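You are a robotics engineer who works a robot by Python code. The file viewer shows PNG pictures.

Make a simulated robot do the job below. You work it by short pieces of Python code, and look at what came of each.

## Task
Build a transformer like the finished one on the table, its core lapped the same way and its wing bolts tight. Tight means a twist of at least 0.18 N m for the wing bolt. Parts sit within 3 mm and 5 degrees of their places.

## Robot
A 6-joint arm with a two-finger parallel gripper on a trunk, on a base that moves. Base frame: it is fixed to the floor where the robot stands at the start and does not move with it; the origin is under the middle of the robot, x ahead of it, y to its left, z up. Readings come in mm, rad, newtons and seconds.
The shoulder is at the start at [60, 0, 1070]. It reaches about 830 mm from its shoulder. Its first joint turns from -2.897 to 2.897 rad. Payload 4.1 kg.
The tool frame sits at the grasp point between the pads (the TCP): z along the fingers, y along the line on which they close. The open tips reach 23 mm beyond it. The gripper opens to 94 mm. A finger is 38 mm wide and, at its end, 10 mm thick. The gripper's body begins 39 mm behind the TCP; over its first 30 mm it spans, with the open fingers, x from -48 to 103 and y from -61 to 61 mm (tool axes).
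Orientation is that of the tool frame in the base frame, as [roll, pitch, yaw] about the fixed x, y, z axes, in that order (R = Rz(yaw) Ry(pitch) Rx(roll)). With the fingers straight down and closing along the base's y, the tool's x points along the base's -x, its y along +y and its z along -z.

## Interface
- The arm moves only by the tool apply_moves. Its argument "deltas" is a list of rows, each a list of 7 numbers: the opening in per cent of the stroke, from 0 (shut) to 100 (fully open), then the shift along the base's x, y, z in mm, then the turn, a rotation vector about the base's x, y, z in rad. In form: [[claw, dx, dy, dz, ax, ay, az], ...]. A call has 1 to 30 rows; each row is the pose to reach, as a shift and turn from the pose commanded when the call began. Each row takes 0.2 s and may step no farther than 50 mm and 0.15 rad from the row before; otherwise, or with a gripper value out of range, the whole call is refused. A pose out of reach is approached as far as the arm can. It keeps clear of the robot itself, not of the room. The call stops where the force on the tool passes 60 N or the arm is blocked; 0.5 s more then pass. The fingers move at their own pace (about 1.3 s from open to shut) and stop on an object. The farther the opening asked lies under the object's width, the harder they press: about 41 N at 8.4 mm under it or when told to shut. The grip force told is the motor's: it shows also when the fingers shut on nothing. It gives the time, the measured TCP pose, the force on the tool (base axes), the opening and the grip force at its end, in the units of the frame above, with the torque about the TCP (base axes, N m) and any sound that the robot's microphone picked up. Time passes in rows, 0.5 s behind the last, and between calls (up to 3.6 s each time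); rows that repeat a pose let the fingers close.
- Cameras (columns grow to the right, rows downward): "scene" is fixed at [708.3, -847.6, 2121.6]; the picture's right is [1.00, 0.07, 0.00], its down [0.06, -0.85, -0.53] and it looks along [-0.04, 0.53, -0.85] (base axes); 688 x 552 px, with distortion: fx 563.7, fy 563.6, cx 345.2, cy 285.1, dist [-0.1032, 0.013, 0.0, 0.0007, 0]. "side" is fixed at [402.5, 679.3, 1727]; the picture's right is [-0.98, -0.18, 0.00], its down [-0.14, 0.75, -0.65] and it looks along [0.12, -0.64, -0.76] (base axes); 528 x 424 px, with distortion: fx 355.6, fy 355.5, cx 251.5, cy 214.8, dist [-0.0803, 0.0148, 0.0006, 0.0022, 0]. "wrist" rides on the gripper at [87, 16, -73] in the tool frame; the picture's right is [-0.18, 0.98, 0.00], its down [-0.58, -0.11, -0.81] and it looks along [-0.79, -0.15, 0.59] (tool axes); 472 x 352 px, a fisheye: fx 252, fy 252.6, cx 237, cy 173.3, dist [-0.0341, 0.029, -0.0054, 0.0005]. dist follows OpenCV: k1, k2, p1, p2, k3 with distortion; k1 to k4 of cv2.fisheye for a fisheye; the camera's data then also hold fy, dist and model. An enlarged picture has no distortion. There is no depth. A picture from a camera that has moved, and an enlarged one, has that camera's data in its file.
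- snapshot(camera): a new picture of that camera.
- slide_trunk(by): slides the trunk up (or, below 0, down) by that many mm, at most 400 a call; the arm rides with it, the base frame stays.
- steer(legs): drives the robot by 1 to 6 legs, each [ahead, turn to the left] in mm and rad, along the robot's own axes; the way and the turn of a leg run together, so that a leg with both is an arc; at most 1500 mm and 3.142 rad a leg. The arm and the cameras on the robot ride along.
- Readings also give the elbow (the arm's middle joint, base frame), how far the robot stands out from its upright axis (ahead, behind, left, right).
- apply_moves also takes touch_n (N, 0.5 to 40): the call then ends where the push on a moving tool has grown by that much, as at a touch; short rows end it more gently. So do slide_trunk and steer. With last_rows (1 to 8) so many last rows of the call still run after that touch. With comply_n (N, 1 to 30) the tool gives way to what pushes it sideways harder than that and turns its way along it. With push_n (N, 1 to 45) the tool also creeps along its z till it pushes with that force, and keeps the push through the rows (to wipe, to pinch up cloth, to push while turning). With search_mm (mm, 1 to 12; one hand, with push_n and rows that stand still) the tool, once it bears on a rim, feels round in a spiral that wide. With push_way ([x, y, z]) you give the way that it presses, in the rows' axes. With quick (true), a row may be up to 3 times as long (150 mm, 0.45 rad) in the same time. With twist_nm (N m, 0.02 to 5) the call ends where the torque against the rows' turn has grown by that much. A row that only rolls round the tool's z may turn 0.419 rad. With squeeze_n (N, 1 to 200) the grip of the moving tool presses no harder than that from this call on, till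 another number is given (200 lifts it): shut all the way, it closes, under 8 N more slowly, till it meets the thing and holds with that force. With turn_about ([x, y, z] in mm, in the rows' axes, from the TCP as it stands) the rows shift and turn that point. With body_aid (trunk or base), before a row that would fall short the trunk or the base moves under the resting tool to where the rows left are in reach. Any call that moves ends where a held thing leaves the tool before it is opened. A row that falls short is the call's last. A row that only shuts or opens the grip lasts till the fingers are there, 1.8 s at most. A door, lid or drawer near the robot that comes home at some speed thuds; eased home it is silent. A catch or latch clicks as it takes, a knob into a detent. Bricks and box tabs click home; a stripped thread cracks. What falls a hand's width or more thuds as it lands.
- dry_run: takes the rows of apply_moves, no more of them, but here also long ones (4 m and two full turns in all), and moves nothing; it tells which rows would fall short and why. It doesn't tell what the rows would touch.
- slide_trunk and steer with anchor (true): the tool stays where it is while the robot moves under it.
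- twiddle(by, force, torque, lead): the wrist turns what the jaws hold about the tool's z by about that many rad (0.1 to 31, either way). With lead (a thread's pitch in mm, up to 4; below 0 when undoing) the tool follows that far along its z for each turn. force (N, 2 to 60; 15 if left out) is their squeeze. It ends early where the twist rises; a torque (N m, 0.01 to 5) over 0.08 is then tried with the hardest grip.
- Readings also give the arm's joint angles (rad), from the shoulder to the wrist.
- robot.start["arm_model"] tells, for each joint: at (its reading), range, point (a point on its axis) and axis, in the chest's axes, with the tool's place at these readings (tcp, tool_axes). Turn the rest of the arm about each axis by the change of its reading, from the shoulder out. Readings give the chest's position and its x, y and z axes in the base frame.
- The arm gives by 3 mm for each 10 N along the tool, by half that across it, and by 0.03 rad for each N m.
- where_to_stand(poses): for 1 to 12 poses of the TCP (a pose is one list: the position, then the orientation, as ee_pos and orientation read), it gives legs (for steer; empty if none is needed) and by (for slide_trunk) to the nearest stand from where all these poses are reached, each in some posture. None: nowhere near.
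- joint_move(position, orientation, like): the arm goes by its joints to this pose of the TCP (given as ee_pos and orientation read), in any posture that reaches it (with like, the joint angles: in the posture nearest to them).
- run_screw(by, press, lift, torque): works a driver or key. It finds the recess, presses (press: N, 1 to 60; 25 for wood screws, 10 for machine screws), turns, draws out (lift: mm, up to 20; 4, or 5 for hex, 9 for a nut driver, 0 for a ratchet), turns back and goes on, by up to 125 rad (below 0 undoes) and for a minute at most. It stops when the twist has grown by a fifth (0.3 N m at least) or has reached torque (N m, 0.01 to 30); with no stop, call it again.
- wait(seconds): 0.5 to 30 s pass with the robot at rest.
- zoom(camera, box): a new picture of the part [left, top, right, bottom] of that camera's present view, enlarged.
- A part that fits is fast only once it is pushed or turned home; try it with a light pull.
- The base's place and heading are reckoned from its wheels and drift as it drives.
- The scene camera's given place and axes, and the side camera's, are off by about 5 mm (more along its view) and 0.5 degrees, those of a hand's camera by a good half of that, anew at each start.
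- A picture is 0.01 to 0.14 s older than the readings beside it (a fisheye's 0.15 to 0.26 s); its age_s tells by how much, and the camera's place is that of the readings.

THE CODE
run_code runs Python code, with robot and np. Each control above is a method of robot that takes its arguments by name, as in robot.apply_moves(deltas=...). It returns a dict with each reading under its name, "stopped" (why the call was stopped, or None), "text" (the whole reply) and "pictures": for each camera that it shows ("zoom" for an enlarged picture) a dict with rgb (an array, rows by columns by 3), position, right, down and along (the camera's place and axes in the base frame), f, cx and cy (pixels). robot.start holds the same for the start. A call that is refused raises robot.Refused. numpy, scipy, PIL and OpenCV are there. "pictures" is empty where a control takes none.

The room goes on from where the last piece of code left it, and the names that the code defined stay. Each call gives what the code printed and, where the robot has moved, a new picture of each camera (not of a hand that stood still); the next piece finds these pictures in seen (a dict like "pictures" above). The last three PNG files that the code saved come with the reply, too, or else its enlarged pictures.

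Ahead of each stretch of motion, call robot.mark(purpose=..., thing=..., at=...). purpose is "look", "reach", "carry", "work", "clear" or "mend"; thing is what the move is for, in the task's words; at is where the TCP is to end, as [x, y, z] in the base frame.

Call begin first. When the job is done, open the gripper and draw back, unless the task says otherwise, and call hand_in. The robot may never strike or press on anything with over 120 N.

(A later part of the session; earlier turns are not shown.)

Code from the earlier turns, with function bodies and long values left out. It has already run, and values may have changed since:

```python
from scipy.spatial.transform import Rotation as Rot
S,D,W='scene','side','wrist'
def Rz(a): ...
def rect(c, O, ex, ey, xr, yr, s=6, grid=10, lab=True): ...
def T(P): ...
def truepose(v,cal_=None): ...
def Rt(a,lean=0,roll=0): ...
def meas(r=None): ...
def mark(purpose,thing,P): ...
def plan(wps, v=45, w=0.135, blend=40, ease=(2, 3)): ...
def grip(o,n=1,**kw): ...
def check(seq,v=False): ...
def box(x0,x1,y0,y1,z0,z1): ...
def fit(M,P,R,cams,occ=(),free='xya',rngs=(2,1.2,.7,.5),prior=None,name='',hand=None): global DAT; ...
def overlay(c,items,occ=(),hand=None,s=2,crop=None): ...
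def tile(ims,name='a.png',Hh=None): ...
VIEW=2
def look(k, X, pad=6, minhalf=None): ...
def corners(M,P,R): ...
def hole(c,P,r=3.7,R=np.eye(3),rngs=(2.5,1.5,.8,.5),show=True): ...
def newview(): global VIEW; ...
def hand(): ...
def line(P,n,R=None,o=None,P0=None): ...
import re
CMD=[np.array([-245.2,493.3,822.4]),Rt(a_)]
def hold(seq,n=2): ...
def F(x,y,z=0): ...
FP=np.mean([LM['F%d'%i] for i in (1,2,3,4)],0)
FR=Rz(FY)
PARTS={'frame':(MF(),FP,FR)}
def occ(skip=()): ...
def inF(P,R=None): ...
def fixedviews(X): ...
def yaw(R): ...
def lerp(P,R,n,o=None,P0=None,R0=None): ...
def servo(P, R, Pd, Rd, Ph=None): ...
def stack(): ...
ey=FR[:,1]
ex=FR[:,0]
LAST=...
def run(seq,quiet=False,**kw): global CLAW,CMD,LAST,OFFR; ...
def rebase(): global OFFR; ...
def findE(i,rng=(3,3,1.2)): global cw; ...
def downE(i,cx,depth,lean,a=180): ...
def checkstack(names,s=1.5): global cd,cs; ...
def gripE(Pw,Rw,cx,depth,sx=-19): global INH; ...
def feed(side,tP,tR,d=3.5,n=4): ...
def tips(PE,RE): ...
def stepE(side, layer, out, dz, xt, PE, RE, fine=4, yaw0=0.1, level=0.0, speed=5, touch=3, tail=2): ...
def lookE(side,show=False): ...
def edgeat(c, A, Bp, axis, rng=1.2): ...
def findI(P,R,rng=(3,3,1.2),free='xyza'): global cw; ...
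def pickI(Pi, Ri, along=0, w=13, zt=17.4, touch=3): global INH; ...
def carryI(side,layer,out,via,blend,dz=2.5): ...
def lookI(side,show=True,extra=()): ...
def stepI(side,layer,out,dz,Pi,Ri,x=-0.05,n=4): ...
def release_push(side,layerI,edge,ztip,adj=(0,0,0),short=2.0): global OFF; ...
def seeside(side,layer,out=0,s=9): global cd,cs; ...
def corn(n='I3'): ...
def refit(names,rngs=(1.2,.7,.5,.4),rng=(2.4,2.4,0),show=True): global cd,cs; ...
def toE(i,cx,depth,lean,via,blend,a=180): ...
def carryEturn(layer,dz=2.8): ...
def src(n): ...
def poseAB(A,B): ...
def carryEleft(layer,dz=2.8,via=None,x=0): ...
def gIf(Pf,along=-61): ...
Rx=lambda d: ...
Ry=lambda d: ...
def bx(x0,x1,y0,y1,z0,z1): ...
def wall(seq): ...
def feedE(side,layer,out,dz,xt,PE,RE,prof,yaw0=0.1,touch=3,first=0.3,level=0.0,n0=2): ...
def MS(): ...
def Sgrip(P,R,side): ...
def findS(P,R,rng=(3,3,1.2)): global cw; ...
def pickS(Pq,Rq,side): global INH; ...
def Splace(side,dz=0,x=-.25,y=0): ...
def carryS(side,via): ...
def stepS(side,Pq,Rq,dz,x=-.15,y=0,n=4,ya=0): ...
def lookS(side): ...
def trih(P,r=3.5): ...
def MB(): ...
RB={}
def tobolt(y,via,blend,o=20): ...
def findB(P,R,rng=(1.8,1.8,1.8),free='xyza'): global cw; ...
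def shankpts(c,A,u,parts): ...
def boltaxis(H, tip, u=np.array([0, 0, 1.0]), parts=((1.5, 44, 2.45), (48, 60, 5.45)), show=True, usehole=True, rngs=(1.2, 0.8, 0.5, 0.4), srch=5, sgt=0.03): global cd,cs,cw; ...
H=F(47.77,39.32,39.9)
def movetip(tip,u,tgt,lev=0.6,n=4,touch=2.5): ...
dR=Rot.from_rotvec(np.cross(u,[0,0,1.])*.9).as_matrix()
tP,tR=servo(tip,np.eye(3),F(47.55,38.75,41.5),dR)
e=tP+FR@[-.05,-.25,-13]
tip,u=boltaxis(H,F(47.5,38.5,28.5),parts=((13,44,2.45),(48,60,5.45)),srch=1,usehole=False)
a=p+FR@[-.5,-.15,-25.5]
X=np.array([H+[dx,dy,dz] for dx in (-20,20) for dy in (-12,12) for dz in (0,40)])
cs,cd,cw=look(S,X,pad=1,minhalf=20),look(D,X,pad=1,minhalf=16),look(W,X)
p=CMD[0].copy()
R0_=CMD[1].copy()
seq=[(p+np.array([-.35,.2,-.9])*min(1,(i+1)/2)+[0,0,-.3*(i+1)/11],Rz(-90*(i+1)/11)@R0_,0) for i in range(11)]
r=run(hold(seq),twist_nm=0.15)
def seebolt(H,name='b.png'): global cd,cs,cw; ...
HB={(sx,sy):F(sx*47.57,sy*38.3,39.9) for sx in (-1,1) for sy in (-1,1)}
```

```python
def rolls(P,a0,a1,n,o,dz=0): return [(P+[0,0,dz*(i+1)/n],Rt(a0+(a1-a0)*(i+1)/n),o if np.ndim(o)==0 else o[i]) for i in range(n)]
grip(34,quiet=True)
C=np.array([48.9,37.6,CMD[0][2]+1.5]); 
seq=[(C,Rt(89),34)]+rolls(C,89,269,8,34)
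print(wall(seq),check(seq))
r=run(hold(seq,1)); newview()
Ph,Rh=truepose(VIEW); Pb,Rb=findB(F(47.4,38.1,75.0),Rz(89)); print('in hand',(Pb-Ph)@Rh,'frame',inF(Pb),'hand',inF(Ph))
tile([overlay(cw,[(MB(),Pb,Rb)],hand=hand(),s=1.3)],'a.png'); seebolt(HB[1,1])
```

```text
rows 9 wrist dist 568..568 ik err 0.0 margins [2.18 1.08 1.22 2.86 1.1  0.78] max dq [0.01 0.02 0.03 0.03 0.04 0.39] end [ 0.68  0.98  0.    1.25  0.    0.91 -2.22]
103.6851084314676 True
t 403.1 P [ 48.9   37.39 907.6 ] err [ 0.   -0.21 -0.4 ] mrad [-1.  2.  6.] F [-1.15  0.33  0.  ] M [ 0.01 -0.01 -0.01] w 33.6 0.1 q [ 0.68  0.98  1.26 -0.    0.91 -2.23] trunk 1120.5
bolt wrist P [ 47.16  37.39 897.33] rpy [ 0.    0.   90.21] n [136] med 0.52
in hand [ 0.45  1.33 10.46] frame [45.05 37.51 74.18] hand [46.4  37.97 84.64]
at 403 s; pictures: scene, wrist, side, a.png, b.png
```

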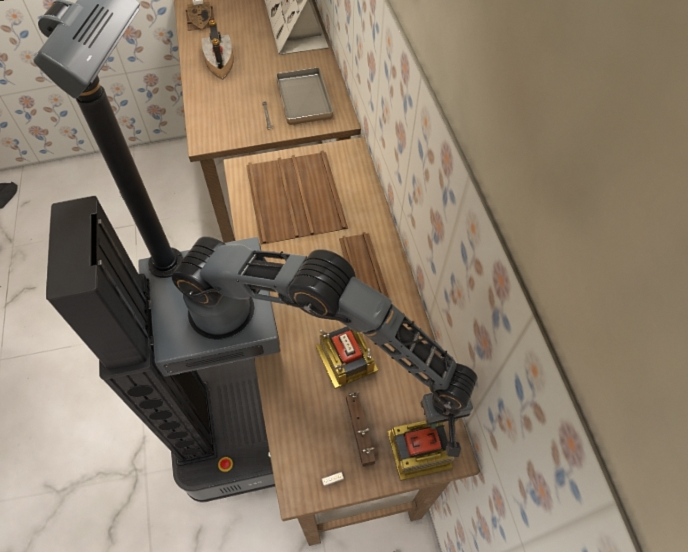

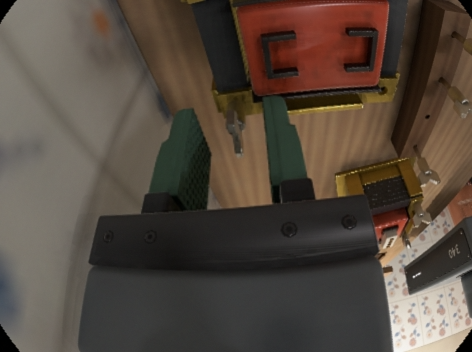

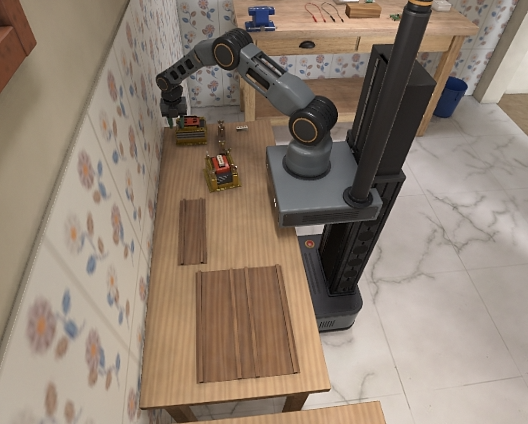

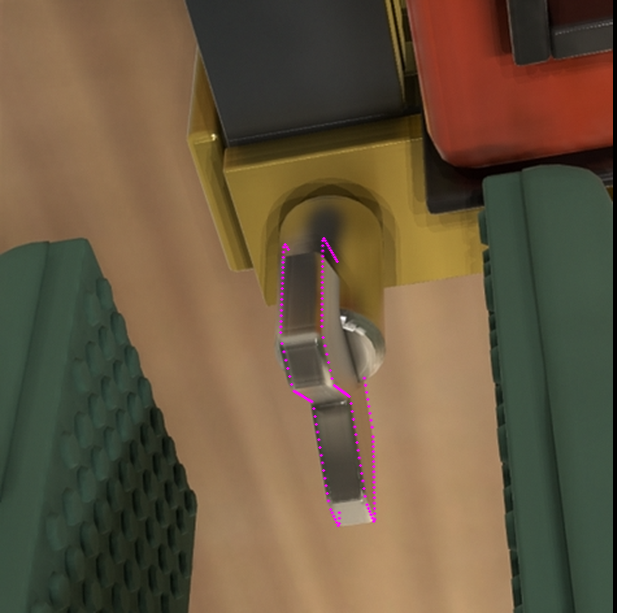

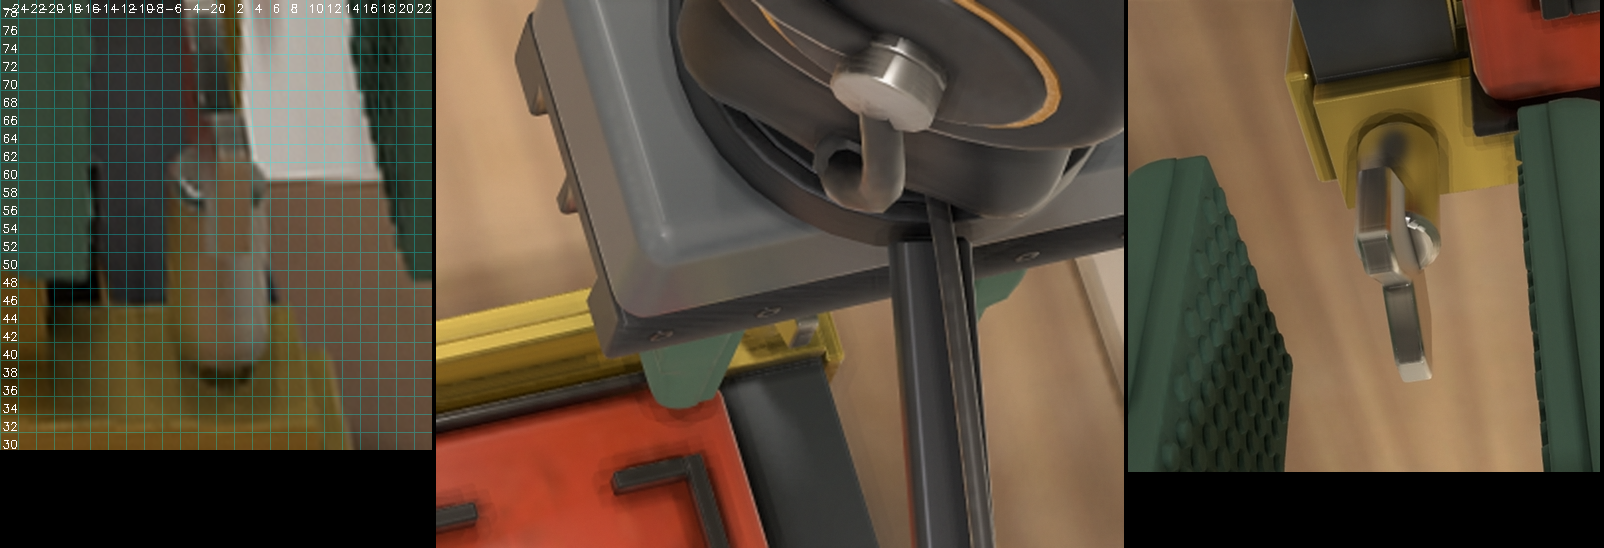

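```python
C=CMD[0]+[-1.3,-.45,.8]
r=run([(C,Rt(269),30),(C,Rt(269),0),(C,Rt(269),0),(C,Rt(269),0)])
try: r=run(hold(rolls(C,269,89,8,0,dz=-.6)),twist_nm=0.15)
except robot.Refused as e:
    print('refused',e); r=run(hold(rolls(C,269,89,8,0)),twist_nm=0.15)
newview(); print('hand',inF(hand()[0])); seebolt(HB[1,1])
```

```text
t 404.6 P [ 48.    37.13 909.1 ] err [ 0.4  -0.02  0.3 ] mrad [-1. -2.  5.] F [ 2.55 -0.52 -0.7 ] M [ 0.02 -0.06 -0.01] w 2.8 41.0 q [ 0.68  0.97  1.26  0.    0.9  -2.23] trunk 1120.5
   >> mean force: [2.5, 0.13, 0.02]
t 406.7 P [ 47.54  38.82 906.8 ] err [-0.06  1.67 -1.4 ] mrad [2. 2. 7.] F [ 2.97  4.56 -0.6 ] M [ 0.   -0.02  0.05] w 2.8 41.2 q [0.68 0.98 1.26 0.   0.91 0.91] trunk 1120.5
   >> mean force: [0.45, 5.14, 0.1]
hand [45.58 38.99 85.08]
at 407 s; pictures: scene, wrist, side, b.png
```

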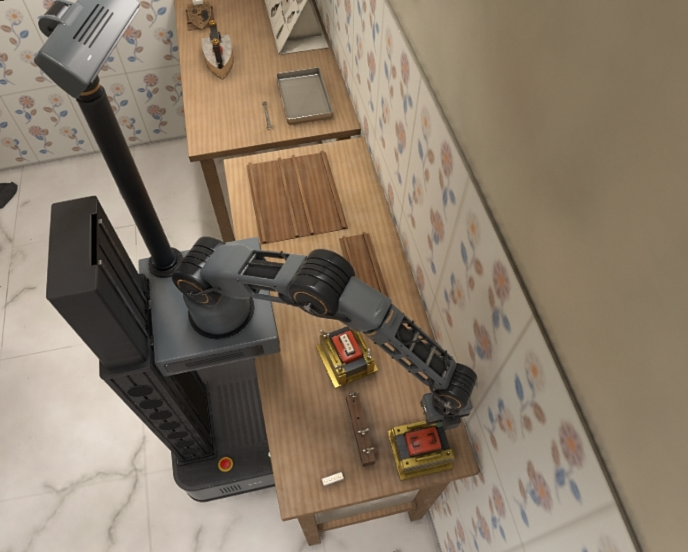

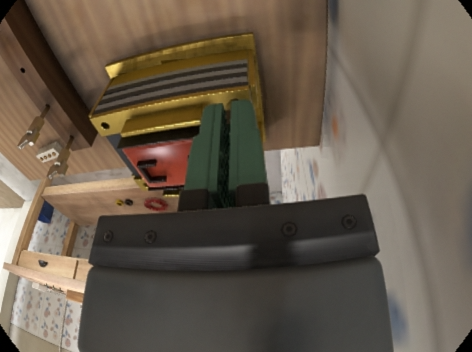

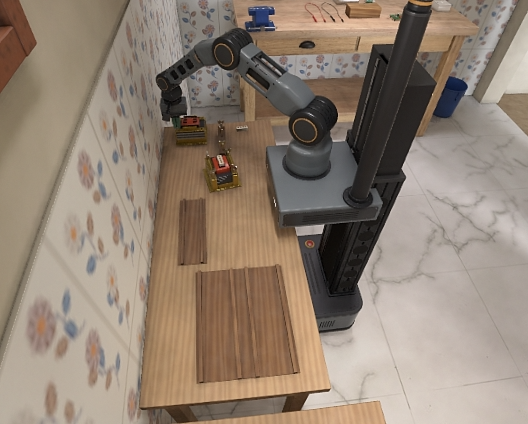

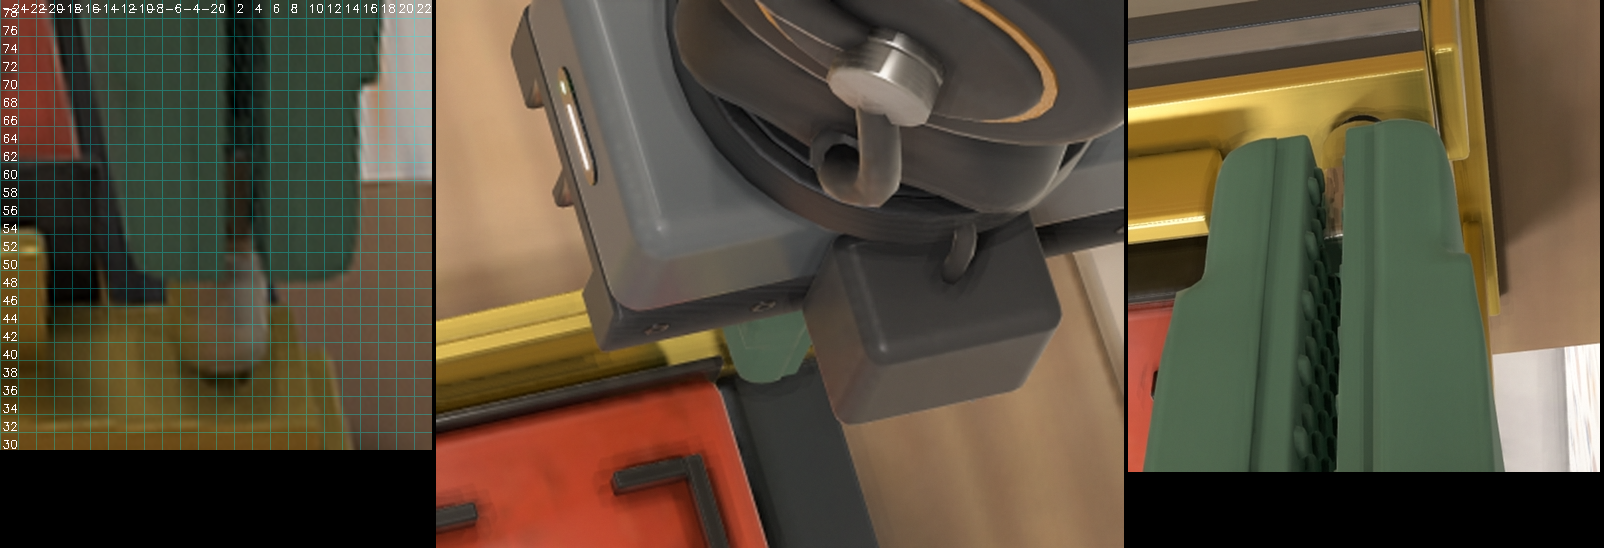

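```python
def meanF(r):
    m=re.search(r'mean force: \[([^\]]*)\]',r['text']); f=np.array([float(v) for v in m.group(1).split(',')]) if m else np.array(r['contact_force']); return T(f)-T([0,0,0])
print(meanF(r), r['contact_force'])
def back(C,a0=89,a1=269):
    n=int(np.ceil(abs(a1-a0)/23)); grip(34,quiet=True)
    seq=rolls(C,a0,a1,n,[34]*(n-1)+[30]); seq[0]=((CMD[0]+C)/2*[0,0,1]+C*[1,1,0],)+seq[0][1:]
    try: return run(seq+[(C,Rt(a1),0)]*3,quiet=True)
    except robot.Refused as e:
        print('refused',e); return run([(C,Rt(a0),34)]+seq+[(C,Rt(a1),0)]*3,quiet=True)
def topz(H):
    newview(); Ph,Rh=truepose(VIEW); return Ph
def stroke(C,a0=89,guard=0.15):
    r=back(C,a0); f1=meanF(r)
    r=run(hold(rolls(C,269,89,8,0,dz=-.5)),twist_nm=guard,quiet=True); f2=meanF(r)
    print('t %.1f'%r['time_s'],'grip',f1,'end',f2,'Mz',r['torque'][2],'w',r['width'],r['stopped'] and 'STOP')
    return r,C+np.array([np.clip(.08*(f1[0]+f2[0])/2,-.4,.4),np.clip(.07*f2[1],-.4,.4),0])
def hubview(H):
    c=look(D,np.array([H+[dx,dy,dz] for dx in (-14,14) for dy in (-8,8) for dz in (0,20)]),pad=1,minhalf=14)
    return rect(c,H*[1,1,0]+[0,0,FP[2]],ex,[0,0,1],(-10,10),(32,52),s=12,grid=2)
C=CMD[0]+[.45,.7,0]; ims=[hubview(HB[1,1])]
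for k in range(4):
    r,C=stroke(C); C[2]=max(C[2]-.5,906.5); ims.append(hubview(HB[1,1]))
    if r['stopped']: break
tile(ims,'b.png')
```

```text
[1.85 4.82 0.1 ] [1.6, 5.2, -0.6]
t 413.8 grip [ 0.6  -0.01  0.07] end [3.83 1.98 0.27] Mz 0.0 w 2.7 None
t 419.7 grip [ 0.82 -0.22 -0.08] end [1.32 2.48 0.85] Mz 0.0 w 2.6 None
t 426.2 grip [-0.96  0.19 -0.2 ] end [ 3.36 -0.76 -0.16] Mz 0.02 w 2.7 None
t 432.5 grip [-0.13 -0.38  0.53] end [-0.11  0.69  0.37] Mz 0.05 w 2.8 None
at 433 s; pictures: scene, wrist, side, b.png
```

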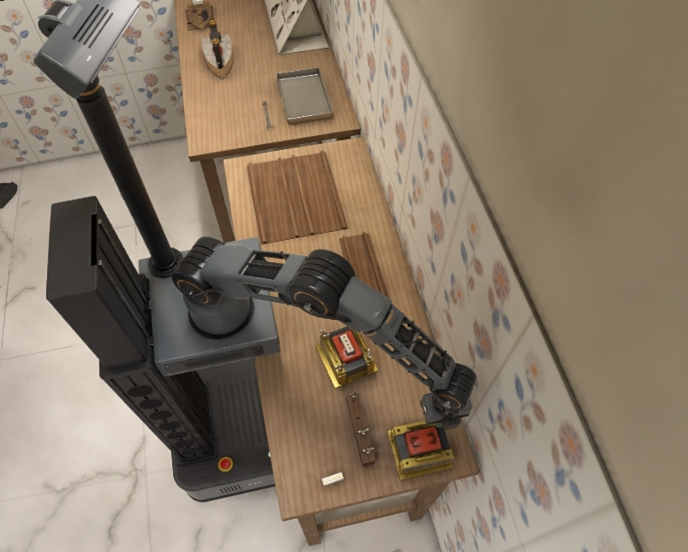

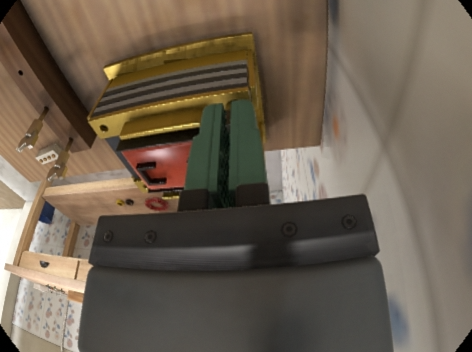

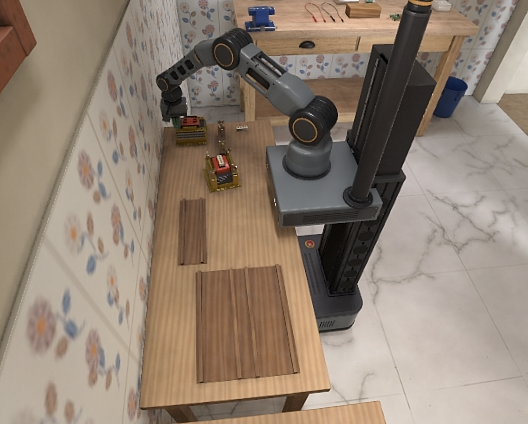

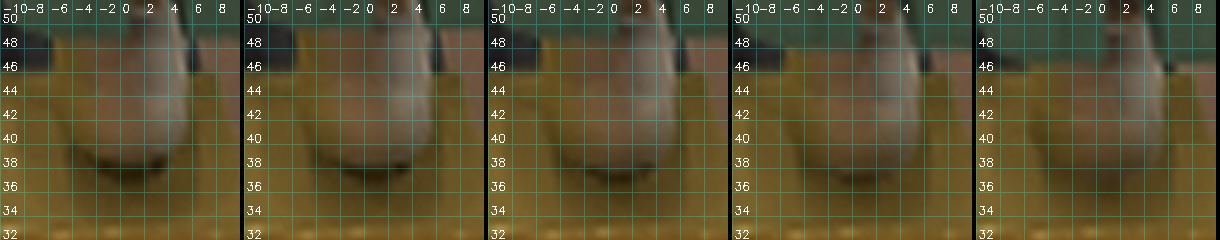

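```python
def slowstroke(C,guard,n=18):
    r=back(C); f1=meanF(r)
    r=run(hold(rolls(C,269,89,n,0,dz=-.5)),twist_nm=guard,quiet=True)
    a=yaw(meas(r)[1])%360
    print('t %.1f'%r['time_s'],'grip',f1,'end',meanF(r),'Mz',r['torque'][2],'w',r['width'],'a %.1f'%a,r['stopped'])
    return r
r,C=stroke(C); C[2]=max(C[2]-.5,906.3); ims=[hubview(HB[1,1])]
for k in range(3):
    if r['stopped']: break
    r=slowstroke(C,0.12); ims.append(hubview(HB[1,1]))
tile(ims,'b.png'); print(r['text'])
```

```text
t 439.1 grip [-0.69  0.16 -0.06] end [ 0.71 -0.8  -0.31] Mz -0.03 w 2.8 None
t 447.5 grip [0.92 0.03 0.02] end [ 0.26  0.36 -0.22] Mz 0.0 w 2.7 a 89.2 None
t 455.0 P [ 47.49  38.62 905.2 ] err [ 0.12 -0.44 -0.12] mrad [0. 0. 0.] F [-0.08  1.17  0.1 ] M [-0.05  0.01 -0.07] w 2.6 41.1 q [ 0.68  0.98  1.27 -0.01  0.89 -0.8 ] trunk 1120.5
   >> stopped in row 9: the torque grew by the amount asked; the commanded pose is now the measured one
STOPPED, cmd [ 47.37  39.06 905.32]
t 455.0 grip [-1.15 -0.1  -0.01] end [-0.08  1.17  0.1 ] Mz -0.07 w 2.6 a 187.8 stopped in row 9: the torque grew by the amount asked; the commanded pose is now the measured one
time_s: 455.0
ee_pos: [901.3, -425.1, 905.2]
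orientation: [-3.134, 0.002, -2.728]
contact_force: [-0.4, 1.1, 0.1]
torque: [-0.05, 0.0, -0.07]
width: 2.6
grasp_force: 41.1
joint angles: [0.681, 0.976, 0.0, 1.269, -0.005, 0.892, -0.801]
elbow: [637.8, -315.7, 1264.1]
joints allow a turn about the tool's z of: [3.665, -2.094]
trunk travel left (down, up): [-550.0, 40.0]
robot x, y, heading: [321.4, -227.1, 0.289]
stands out: [555.0, 261.0, 270.0, 410.0]
chest position: [321.0, -227.0, 1120.5]
chest axes: [[0.9586, 0.2846, 0.0], [-0.2846, 0.9586, 0.0], [0.0, 0.0, 1.0]]
stopped in row 9: the torque grew by the amount asked; the commanded pose is now the measured one
at 455 s; pictures: scene, wrist, side, b.png
```

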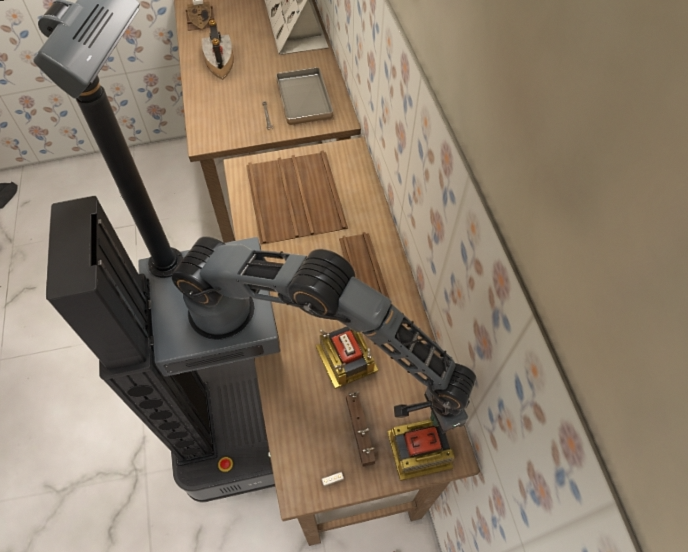

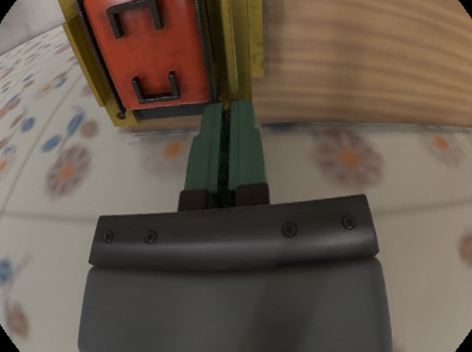

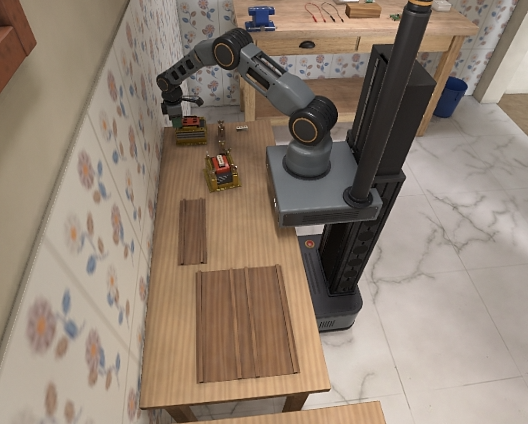

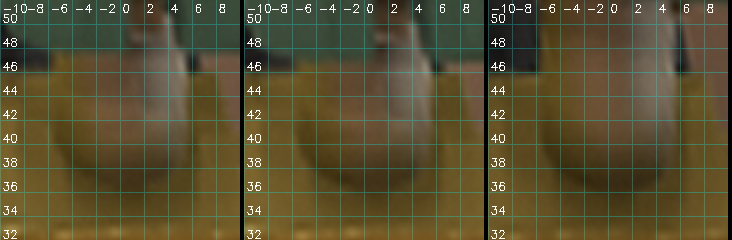

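```python
def tstep(da,n=3,guard=0.4):
    P,R=CMD[0].copy(),CMD[1].copy()
    r=run([(P+[0,0,-da/360*(i+1)/n],Rz(-da*(i+1)/n)@R,0) for i in range(n)],twist_nm=guard,quiet=True)
    print('a %.1f'%(yaw(meas(r)[1])%360),'cmd %.1f'%(yaw(CMD[1])%360),'M',r['torque'],'F',r['contact_force'],'w',r['width'],r['stopped'],[l for l in r['text'].split('\n') if 'sound' in l or 'hear' in l]); return r
for k in range(3):
    r=tstep(5)
    if r['stopped'] or r['torque'][2]>0.2: break
```

```text
a 183.1 cmd 182.8 M [-0.21, -0.04, 0.15] F [-0.7, 1.1, -1.5] w 2.6 None []
a 178.4 cmd 177.8 M [-0.17, -0.01, 0.19] F [0.1, 1.0, 0.4] w 2.6 None []
a 173.3 cmd 172.8 M [-0.17, -0.07, 0.22] F [0.2, 0.2, 0.4] w 2.6 None []
at 458 s; pictures: scene, wrist, side
```

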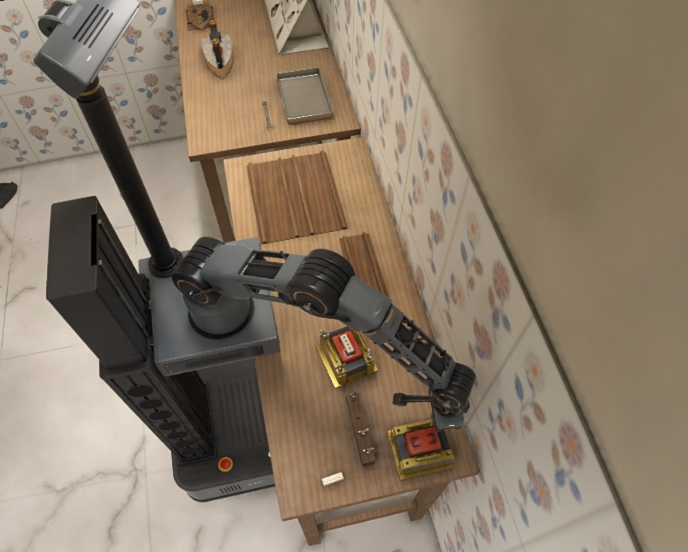

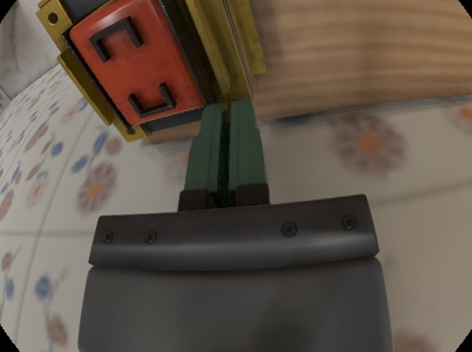

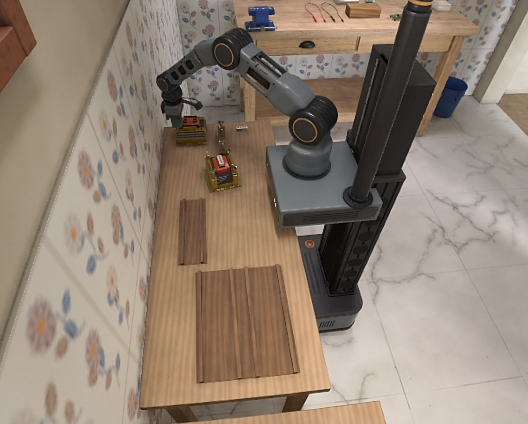

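```python
r=tstep(9,n=4)
refit(['S1','S2'],rng=(1,1,0))
```

```text
a 164.5 cmd 163.8 M [-0.13, -0.05, 0.23] F [-0.3, 1.0, 1.1] w 2.6 None []
S1 P [  2.38  39.27 863.  ] rpy [ 0.    0.   -0.91] n [101, 170] med 0.68
   in frame [ 0.25 38.74 39.85] [ 0.    0.   -0.08]
S2 P [  1.17 -37.65 863.  ] rpy [ 0.    0.   -1.24] n [216, 67] med 0.74
   in frame [  0.15 -38.19  39.85] [ 0.    0.   -0.41]
at 459 s; pictures: scene, wrist, side, a.png
```

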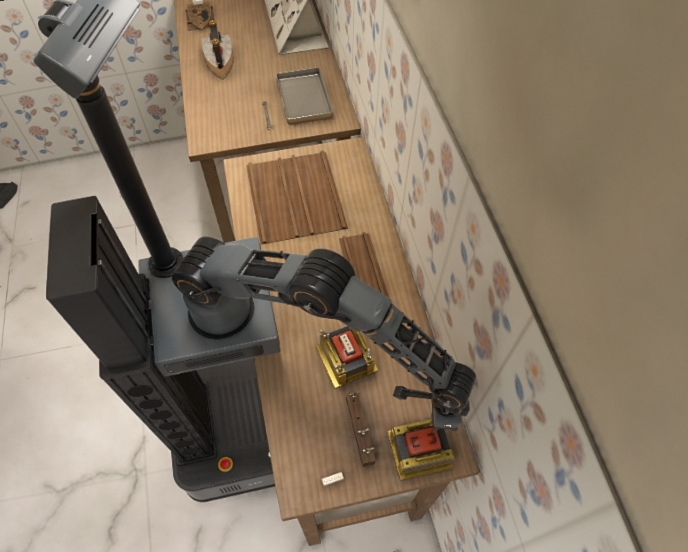

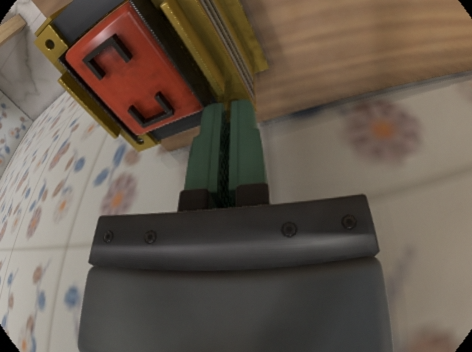

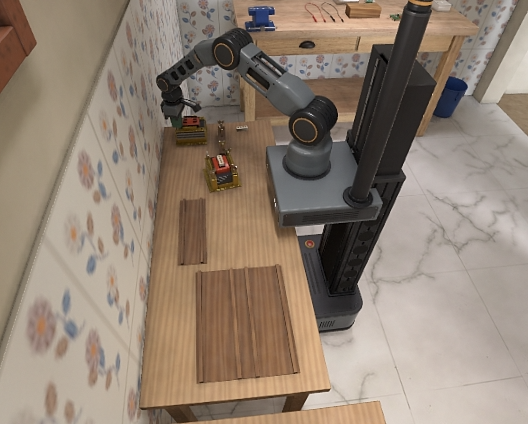

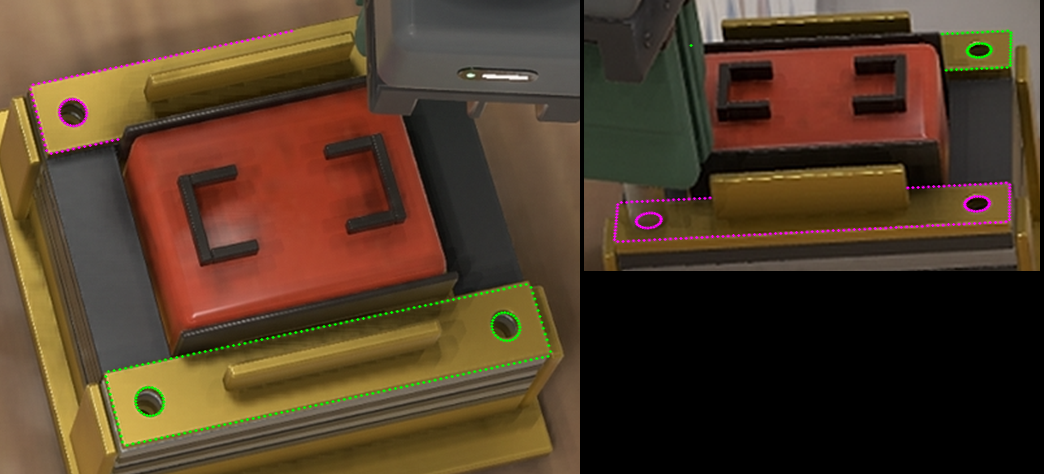

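```python
r=tstep(10,n=4); newview()
def framefit():
    global cs,cd
    M,P,R=PARTS['frame']; cs,cd=fixedviews(np.vstack([corners(M,P,R),F(60,70,40),F(-60,-50,40)]))
    P2,R2=fit(M,P,R,[cs,cd],occ(['frame']),free='xya',rngs=(1,.7,.5,.4),hand=hand(),name='frame'); print('   in frame',*inF(P2,R2)); return P2,R2
P2,R2=framefit()
tile([overlay(c,[(PARTS['frame'][0],P2,R2)],occ(['frame']),hand(),s=1.3,crop=20) for c in (cs,cd)],'b.png')
```

```text
a 154.7 cmd 153.8 M [-0.11, -0.01, 0.24] F [-0.9, 2.2, 0.1] w 2.6 None []
frame P [  1.67   0.52 823.15] rpy [ 0.    0.   -0.76] n [272, 258] med 1.08
   in frame [ 0.09 -0.02  0.  ] [0.   0.   0.07]
at 460 s; pictures: scene, wrist, side, b.png
```

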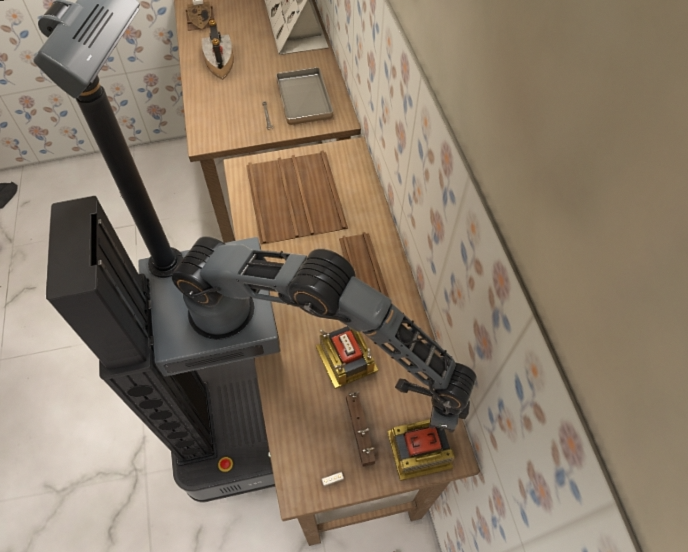

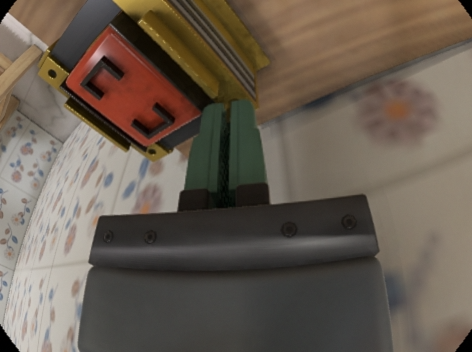

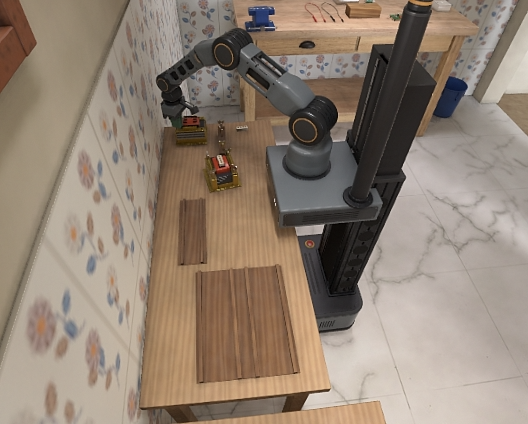

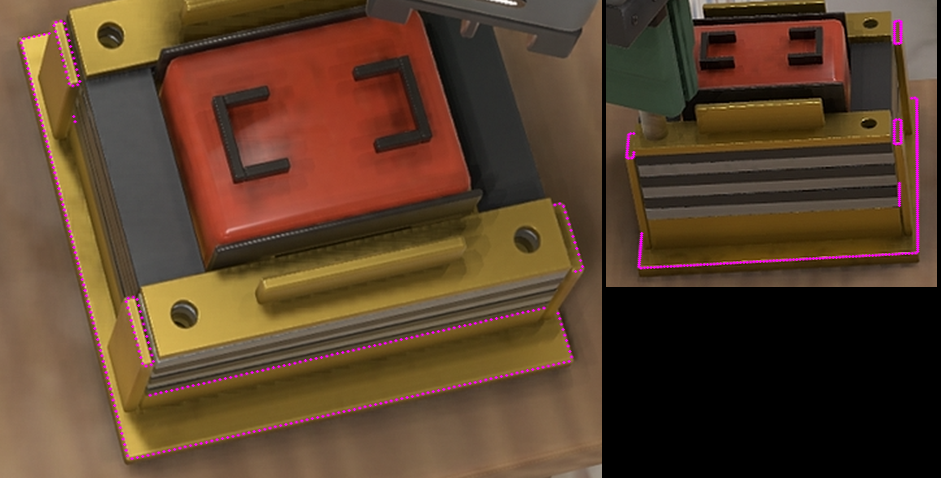

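```python
print([robot.wait(seconds=.5)['torque'] for k in range(4)])
ims=[]
for k in [(-1,1),(-1,-1),(1,-1)]:
    H=HB[k]; c=look(S,np.array([H+[dx,dy,0] for dx in (-12,12) for dy in (-12,12)]),pad=1,minhalf=16)
    print(k,inF(hole(c,H,r=3.5,rngs=(1.5,1,.7,.5),show=False)))
    ims.append(rect(c,H,ex,ey,(-14,14),(-14,14),s=14,grid=2))
tile(ims,'b.png')
```

```text
[[-0.13, -0.04, 0.13], [-0.14, -0.05, 0.07], [-0.15, -0.12, 0.16], [-0.07, 0.13, 0.09]]
(-1, 1) [-47.34  38.78  39.9 ]
(-1, -1) [-47.54 -37.9   39.9 ]
(1, -1) [ 47.72 -38.02  39.9 ]
at 462 s; pictures: scene, wrist, side, b.png
```

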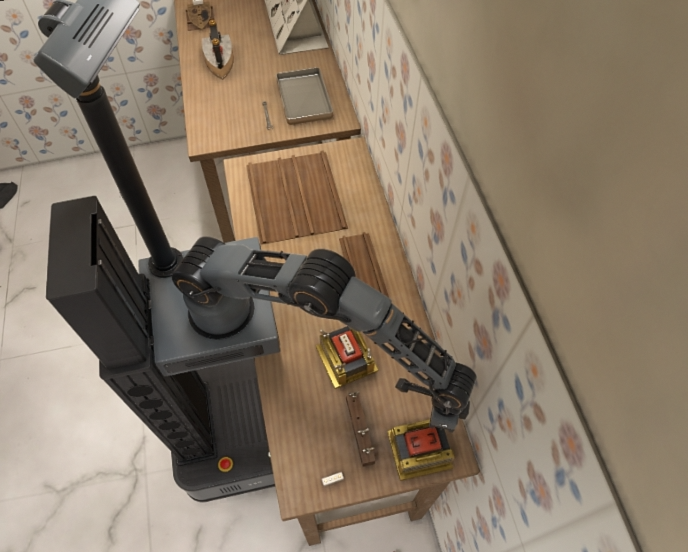

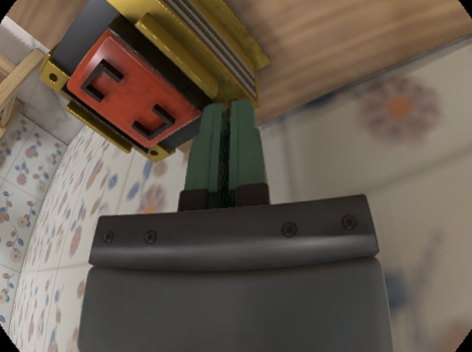

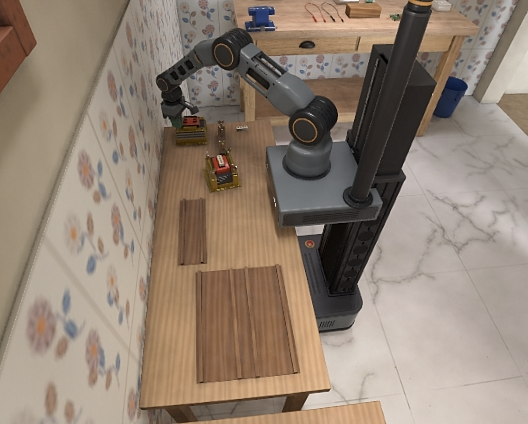

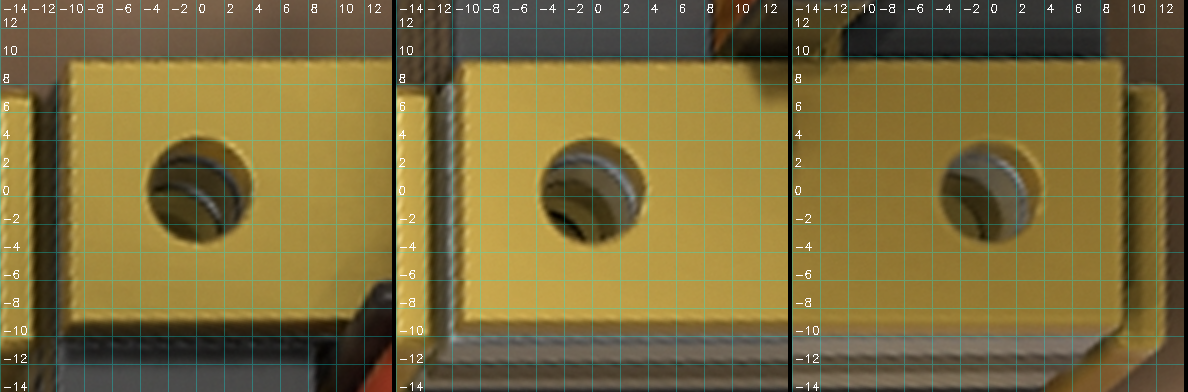

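```python
r=tstep(21,n=14,guard=0.18)
```

```text
t 462.7 P [ 47.66  38.89 905.1 ] err [ 0.24 -0.15 -0.15] mrad [0. 0. 0.] F [-0.63  2.89  1.8 ] M [-0.08  0.   -0.08] w 2.7 41.5 q [ 0.68  0.98  1.26 -0.01  0.9  -0.19] trunk 1120.5
   >> stopped in row 3: the torque grew by the amount asked; the commanded pose is now the measured one
STOPPED, cmd [ 47.42  39.03 905.25]
a 153.2 cmd 153.2 M [-0.08, -0.02, -0.08] F [-1.4, 2.6, 1.8] w 2.7 stopped in row 3: the torque grew by the amount asked; the commanded pose is now the measured one []
at 463 s; pictures: scene, wrist, side
```

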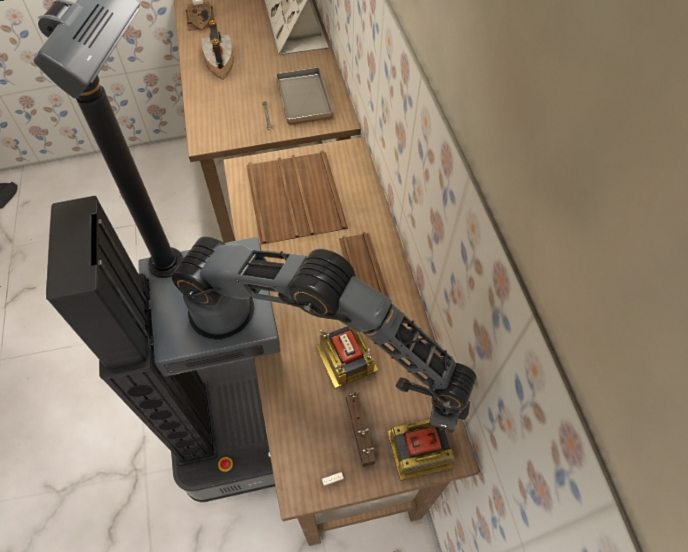

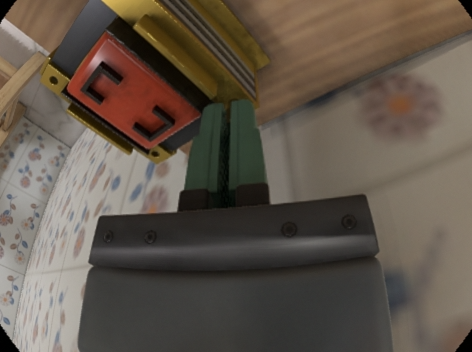

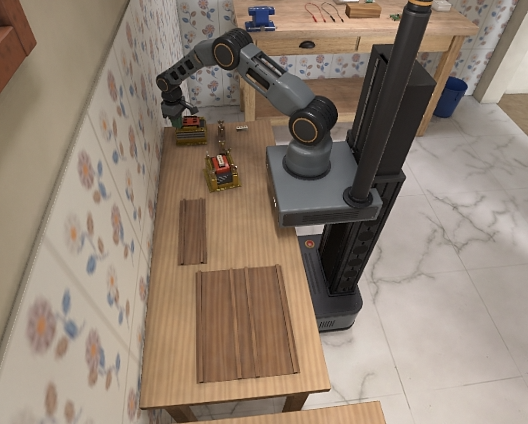

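```python
def MBI(): return dict(e=np.zeros((0,6)),b=[box(-13,13,-2,2,-19,0),box(-5,5,-5,5,-31,-13)])
BOLT={(1,1):153.2}
def leave(thing='wing bolt'):
    mark('clear',thing,CMD[0]+[0,0,25]); grip(16,quiet=True); return CMD[0].copy()
def tobolt(y,via,blend,o=18):
    g=RB[y][0]*[1,1,0]+[.3,-.6,888.3]; R=Rt(179.6)
    return hold(plan(via+[(g+[0,0,30],R,o),(g,None,o)],blend=list(blend)+[12],ease=(2,4))),g
p=leave()
seq,g=tobolt(9,[(p+[0,0,18],None,18),(p+[-25,-4,30],Rt(158),18),([-112,11,935],Rt(178),18)],[6,12,12])
if check(seq):
    run(seq[:2],quiet=True); mark('reach','wing bolt',g); run(seq[2:]); newview()
    Pb,Rb=findB(*RB[9]); Ph,Rh=truepose(VIEW); print('in hand',(Pb-Ph)@Rh)
    tile([overlay(cw,[(MB(),Pb,Rb)],hand=hand(),s=1.2)],'b.png')
```

```text
rows 11 wrist dist 469..565 ik err 0.0 margins [1.9  1.11 0.8  2.85 1.1  2.06] max dq [0.07 0.07 0.13 0.01 0.06 0.16] end [ 0.96  0.77  0.    1.76  0.    0.62 -0.94]
t 466.5 P [-124.69    6.62  888.6 ] err [-0.1 -1.8  0.3] mrad [ 5. -1.  8.] F [-0.14 -1.21 -0.5 ] M [-0.    0.03 -0.01] w 17.6 0.0 q [ 0.97  0.77  1.75  0.01  0.62 -0.96] trunk 1120.5
   >> mean force: [0.25, 0.34, 0.02]
bolt wrist P [-125.89    9.73  878.07] rpy [0.   0.   0.28] n [102] med 0.45
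in hand [ 1.21  2.86 10.97]
at 467 s; pictures: scene, wrist, side, b.png
```

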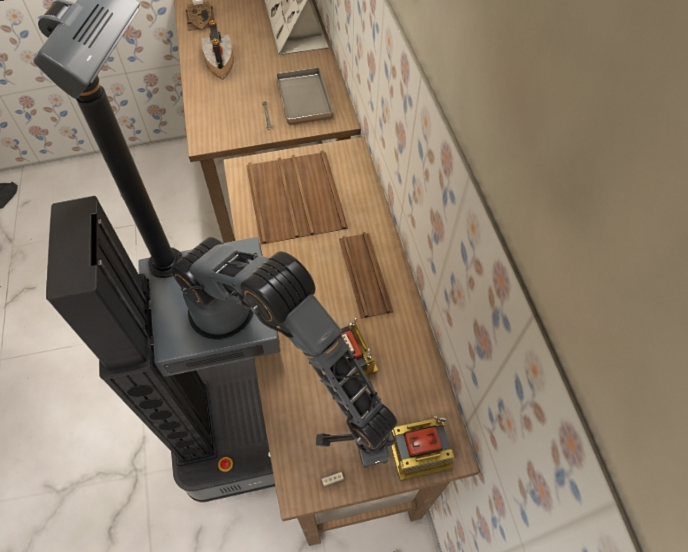

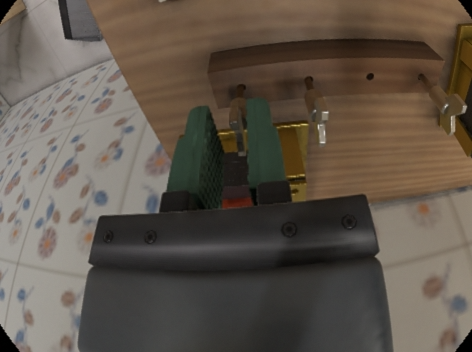

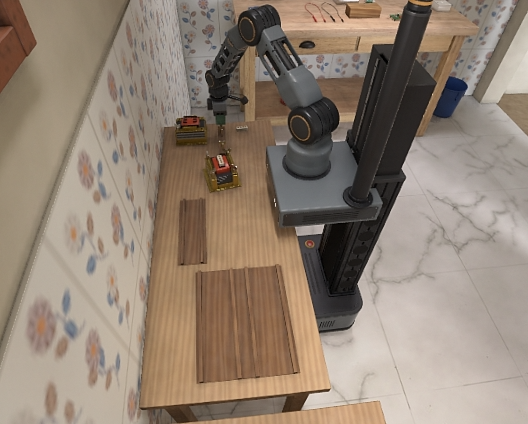

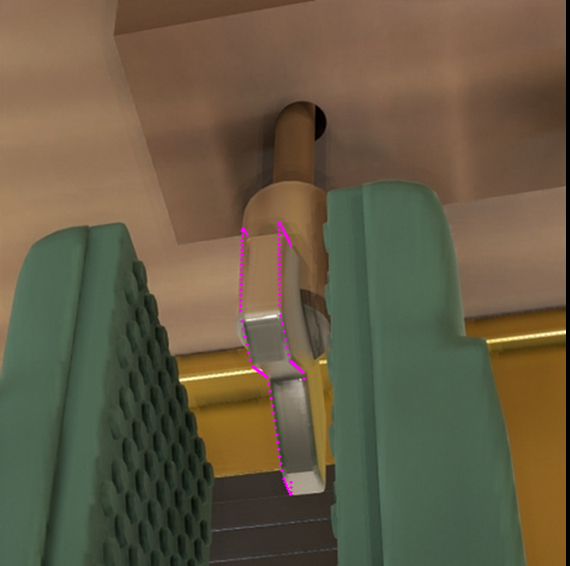

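```python
CMD[0]=CMD[0]+[.3,-1.6,-.3]; CMD[1]=Rot.from_rotvec([.006,0,0]).as_matrix()@CMD[1]; OFFR=np.zeros(3)
run(lerp(CMD[0]+[-.9,3.4,1.6],Rt(179.6),2,o=14),quiet=True); grip(0); print(LAST['width'])
LB=87.3  # TCP to tip
def tohole(H,via,blend):
    p=CMD[0].copy(); t=H+[0,0,4+LB]-[.6,.5,.6]
    return hold(plan([(p+[0,0,48],None,None)]+via+[(t+[-2,0,9],Rt(179),None),(t,None,None)],v=40,blend=[12]+list(blend)+[4],ease=(3,4))),t
H=F(-47.54,-37.9,39.9); seq,t=tohole(H,[([-85,-25,966],None,None)],[15])
if 2<LAST['width']<6 and check(seq):
    mark('carry','wing bolt',t-[0,0,44]); run(seq); newview()
    tip,u=boltaxis(H,np.r_[H[:2],hand()[0][2]-LB]); print('hand',inF(hand()[0]))
```

```text
t 468.2 P [-125.3    9.6  890.5] err [-0.1  -0.62  0.9 ] mrad [-2.  0.  8.] F [-0.69 -0.22 -0.6 ] M [-0.01  0.01 -0.02] w 2.6 40.8 q [ 0.96  0.76  1.77 -0.    0.61 -0.95] trunk 1120.5
   >> mean force: [0.09, 0.17, 0.21]
2.6
rows 10 wrist dist 466..551 ik err 0.0 margins [1.9  1.21 0.79 2.86 1.06 2.06] max dq [0.02 0.05 0.13 0.   0.09 0.03] end [ 0.9   0.85  0.    1.36  0.    0.94 -0.87]
t 470.5 P [-46.34 -38.4  955.6 ] err [ 0.77 -1.23  1.85] mrad [-1.  1.  9.] F [-0.41  0.01 -0.3 ] M [-0.02 -0.   -0.01] w 2.6 40.9 q [ 0.9   0.84  1.35 -0.    0.95 -0.87] trunk 1120.5
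   >> mean force: [0.04, 0.02, -0.35]
wrist shift [0.64 0.33 0.  ]
tip [-46.71 -36.15  44.17] minus hole [0.83 1.75 4.27] tilt mrad [ -5. -30.] n [157, 119] med 0.66
hand [-46.65 -39.07 131.47]
at 471 s; pictures: scene, wrist, side, b.png
```

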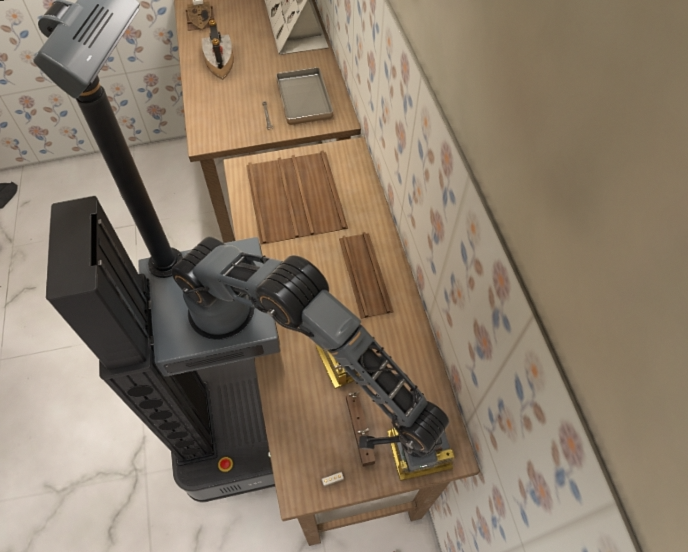

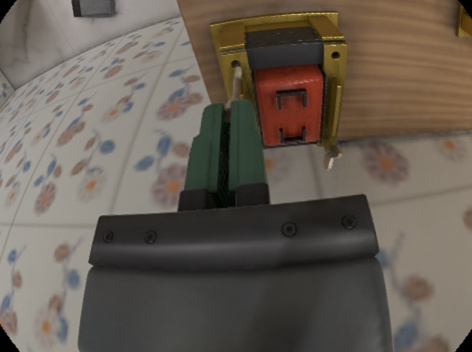

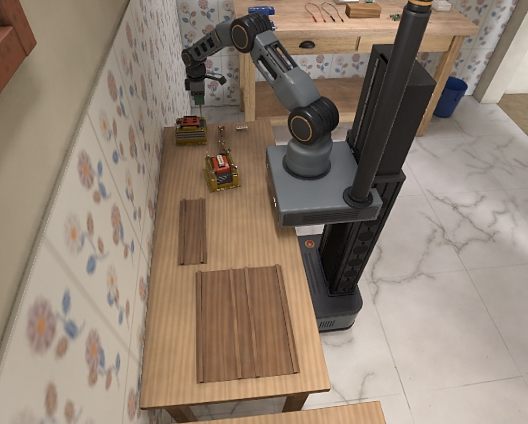

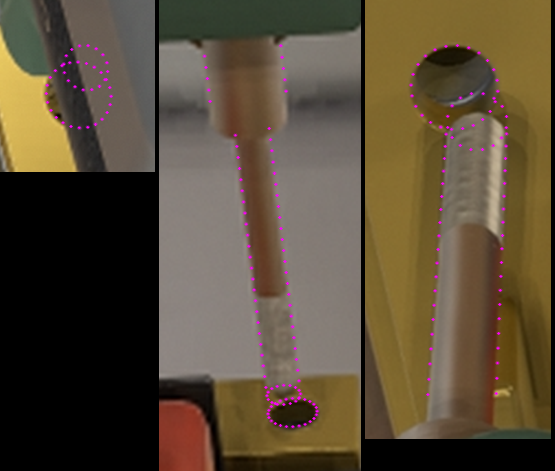

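```python
r=movetip(tip+u*.7,u,F(-47.6,-38.15,42.0),lev=0.9)
tip,u=boltaxis(H,F(-47.6,-38.15,42.0),srch=2); print('hand',inF(hand()[0]))
```

```text
move [-0.49  0.35 -2.83]
t 471.9 P [-48.23 -37.75 951.7 ] err [-0.64 -0.94  0.78] mrad [-5.  4.  9.] F [-0.43  0.33 -0.7 ] M [-0.02  0.01  0.01] w 2.6 41.2 q [ 0.89  0.84  1.38 -0.03  0.91 -0.85] trunk 1120.5
   >> mean force: [-0.13, -0.11, -0.02]
wrist shift [-0.08  1.25  0.  ]
tip [-48.21 -37.91  42.  ] minus hole [-0.67 -0.01  2.1 ] tilt mrad [-1.  6.] n [150, 111] med 0.62
hand [-48.96 -38.54 128.83]
at 472 s; pictures: scene, wrist, side, b.png
```

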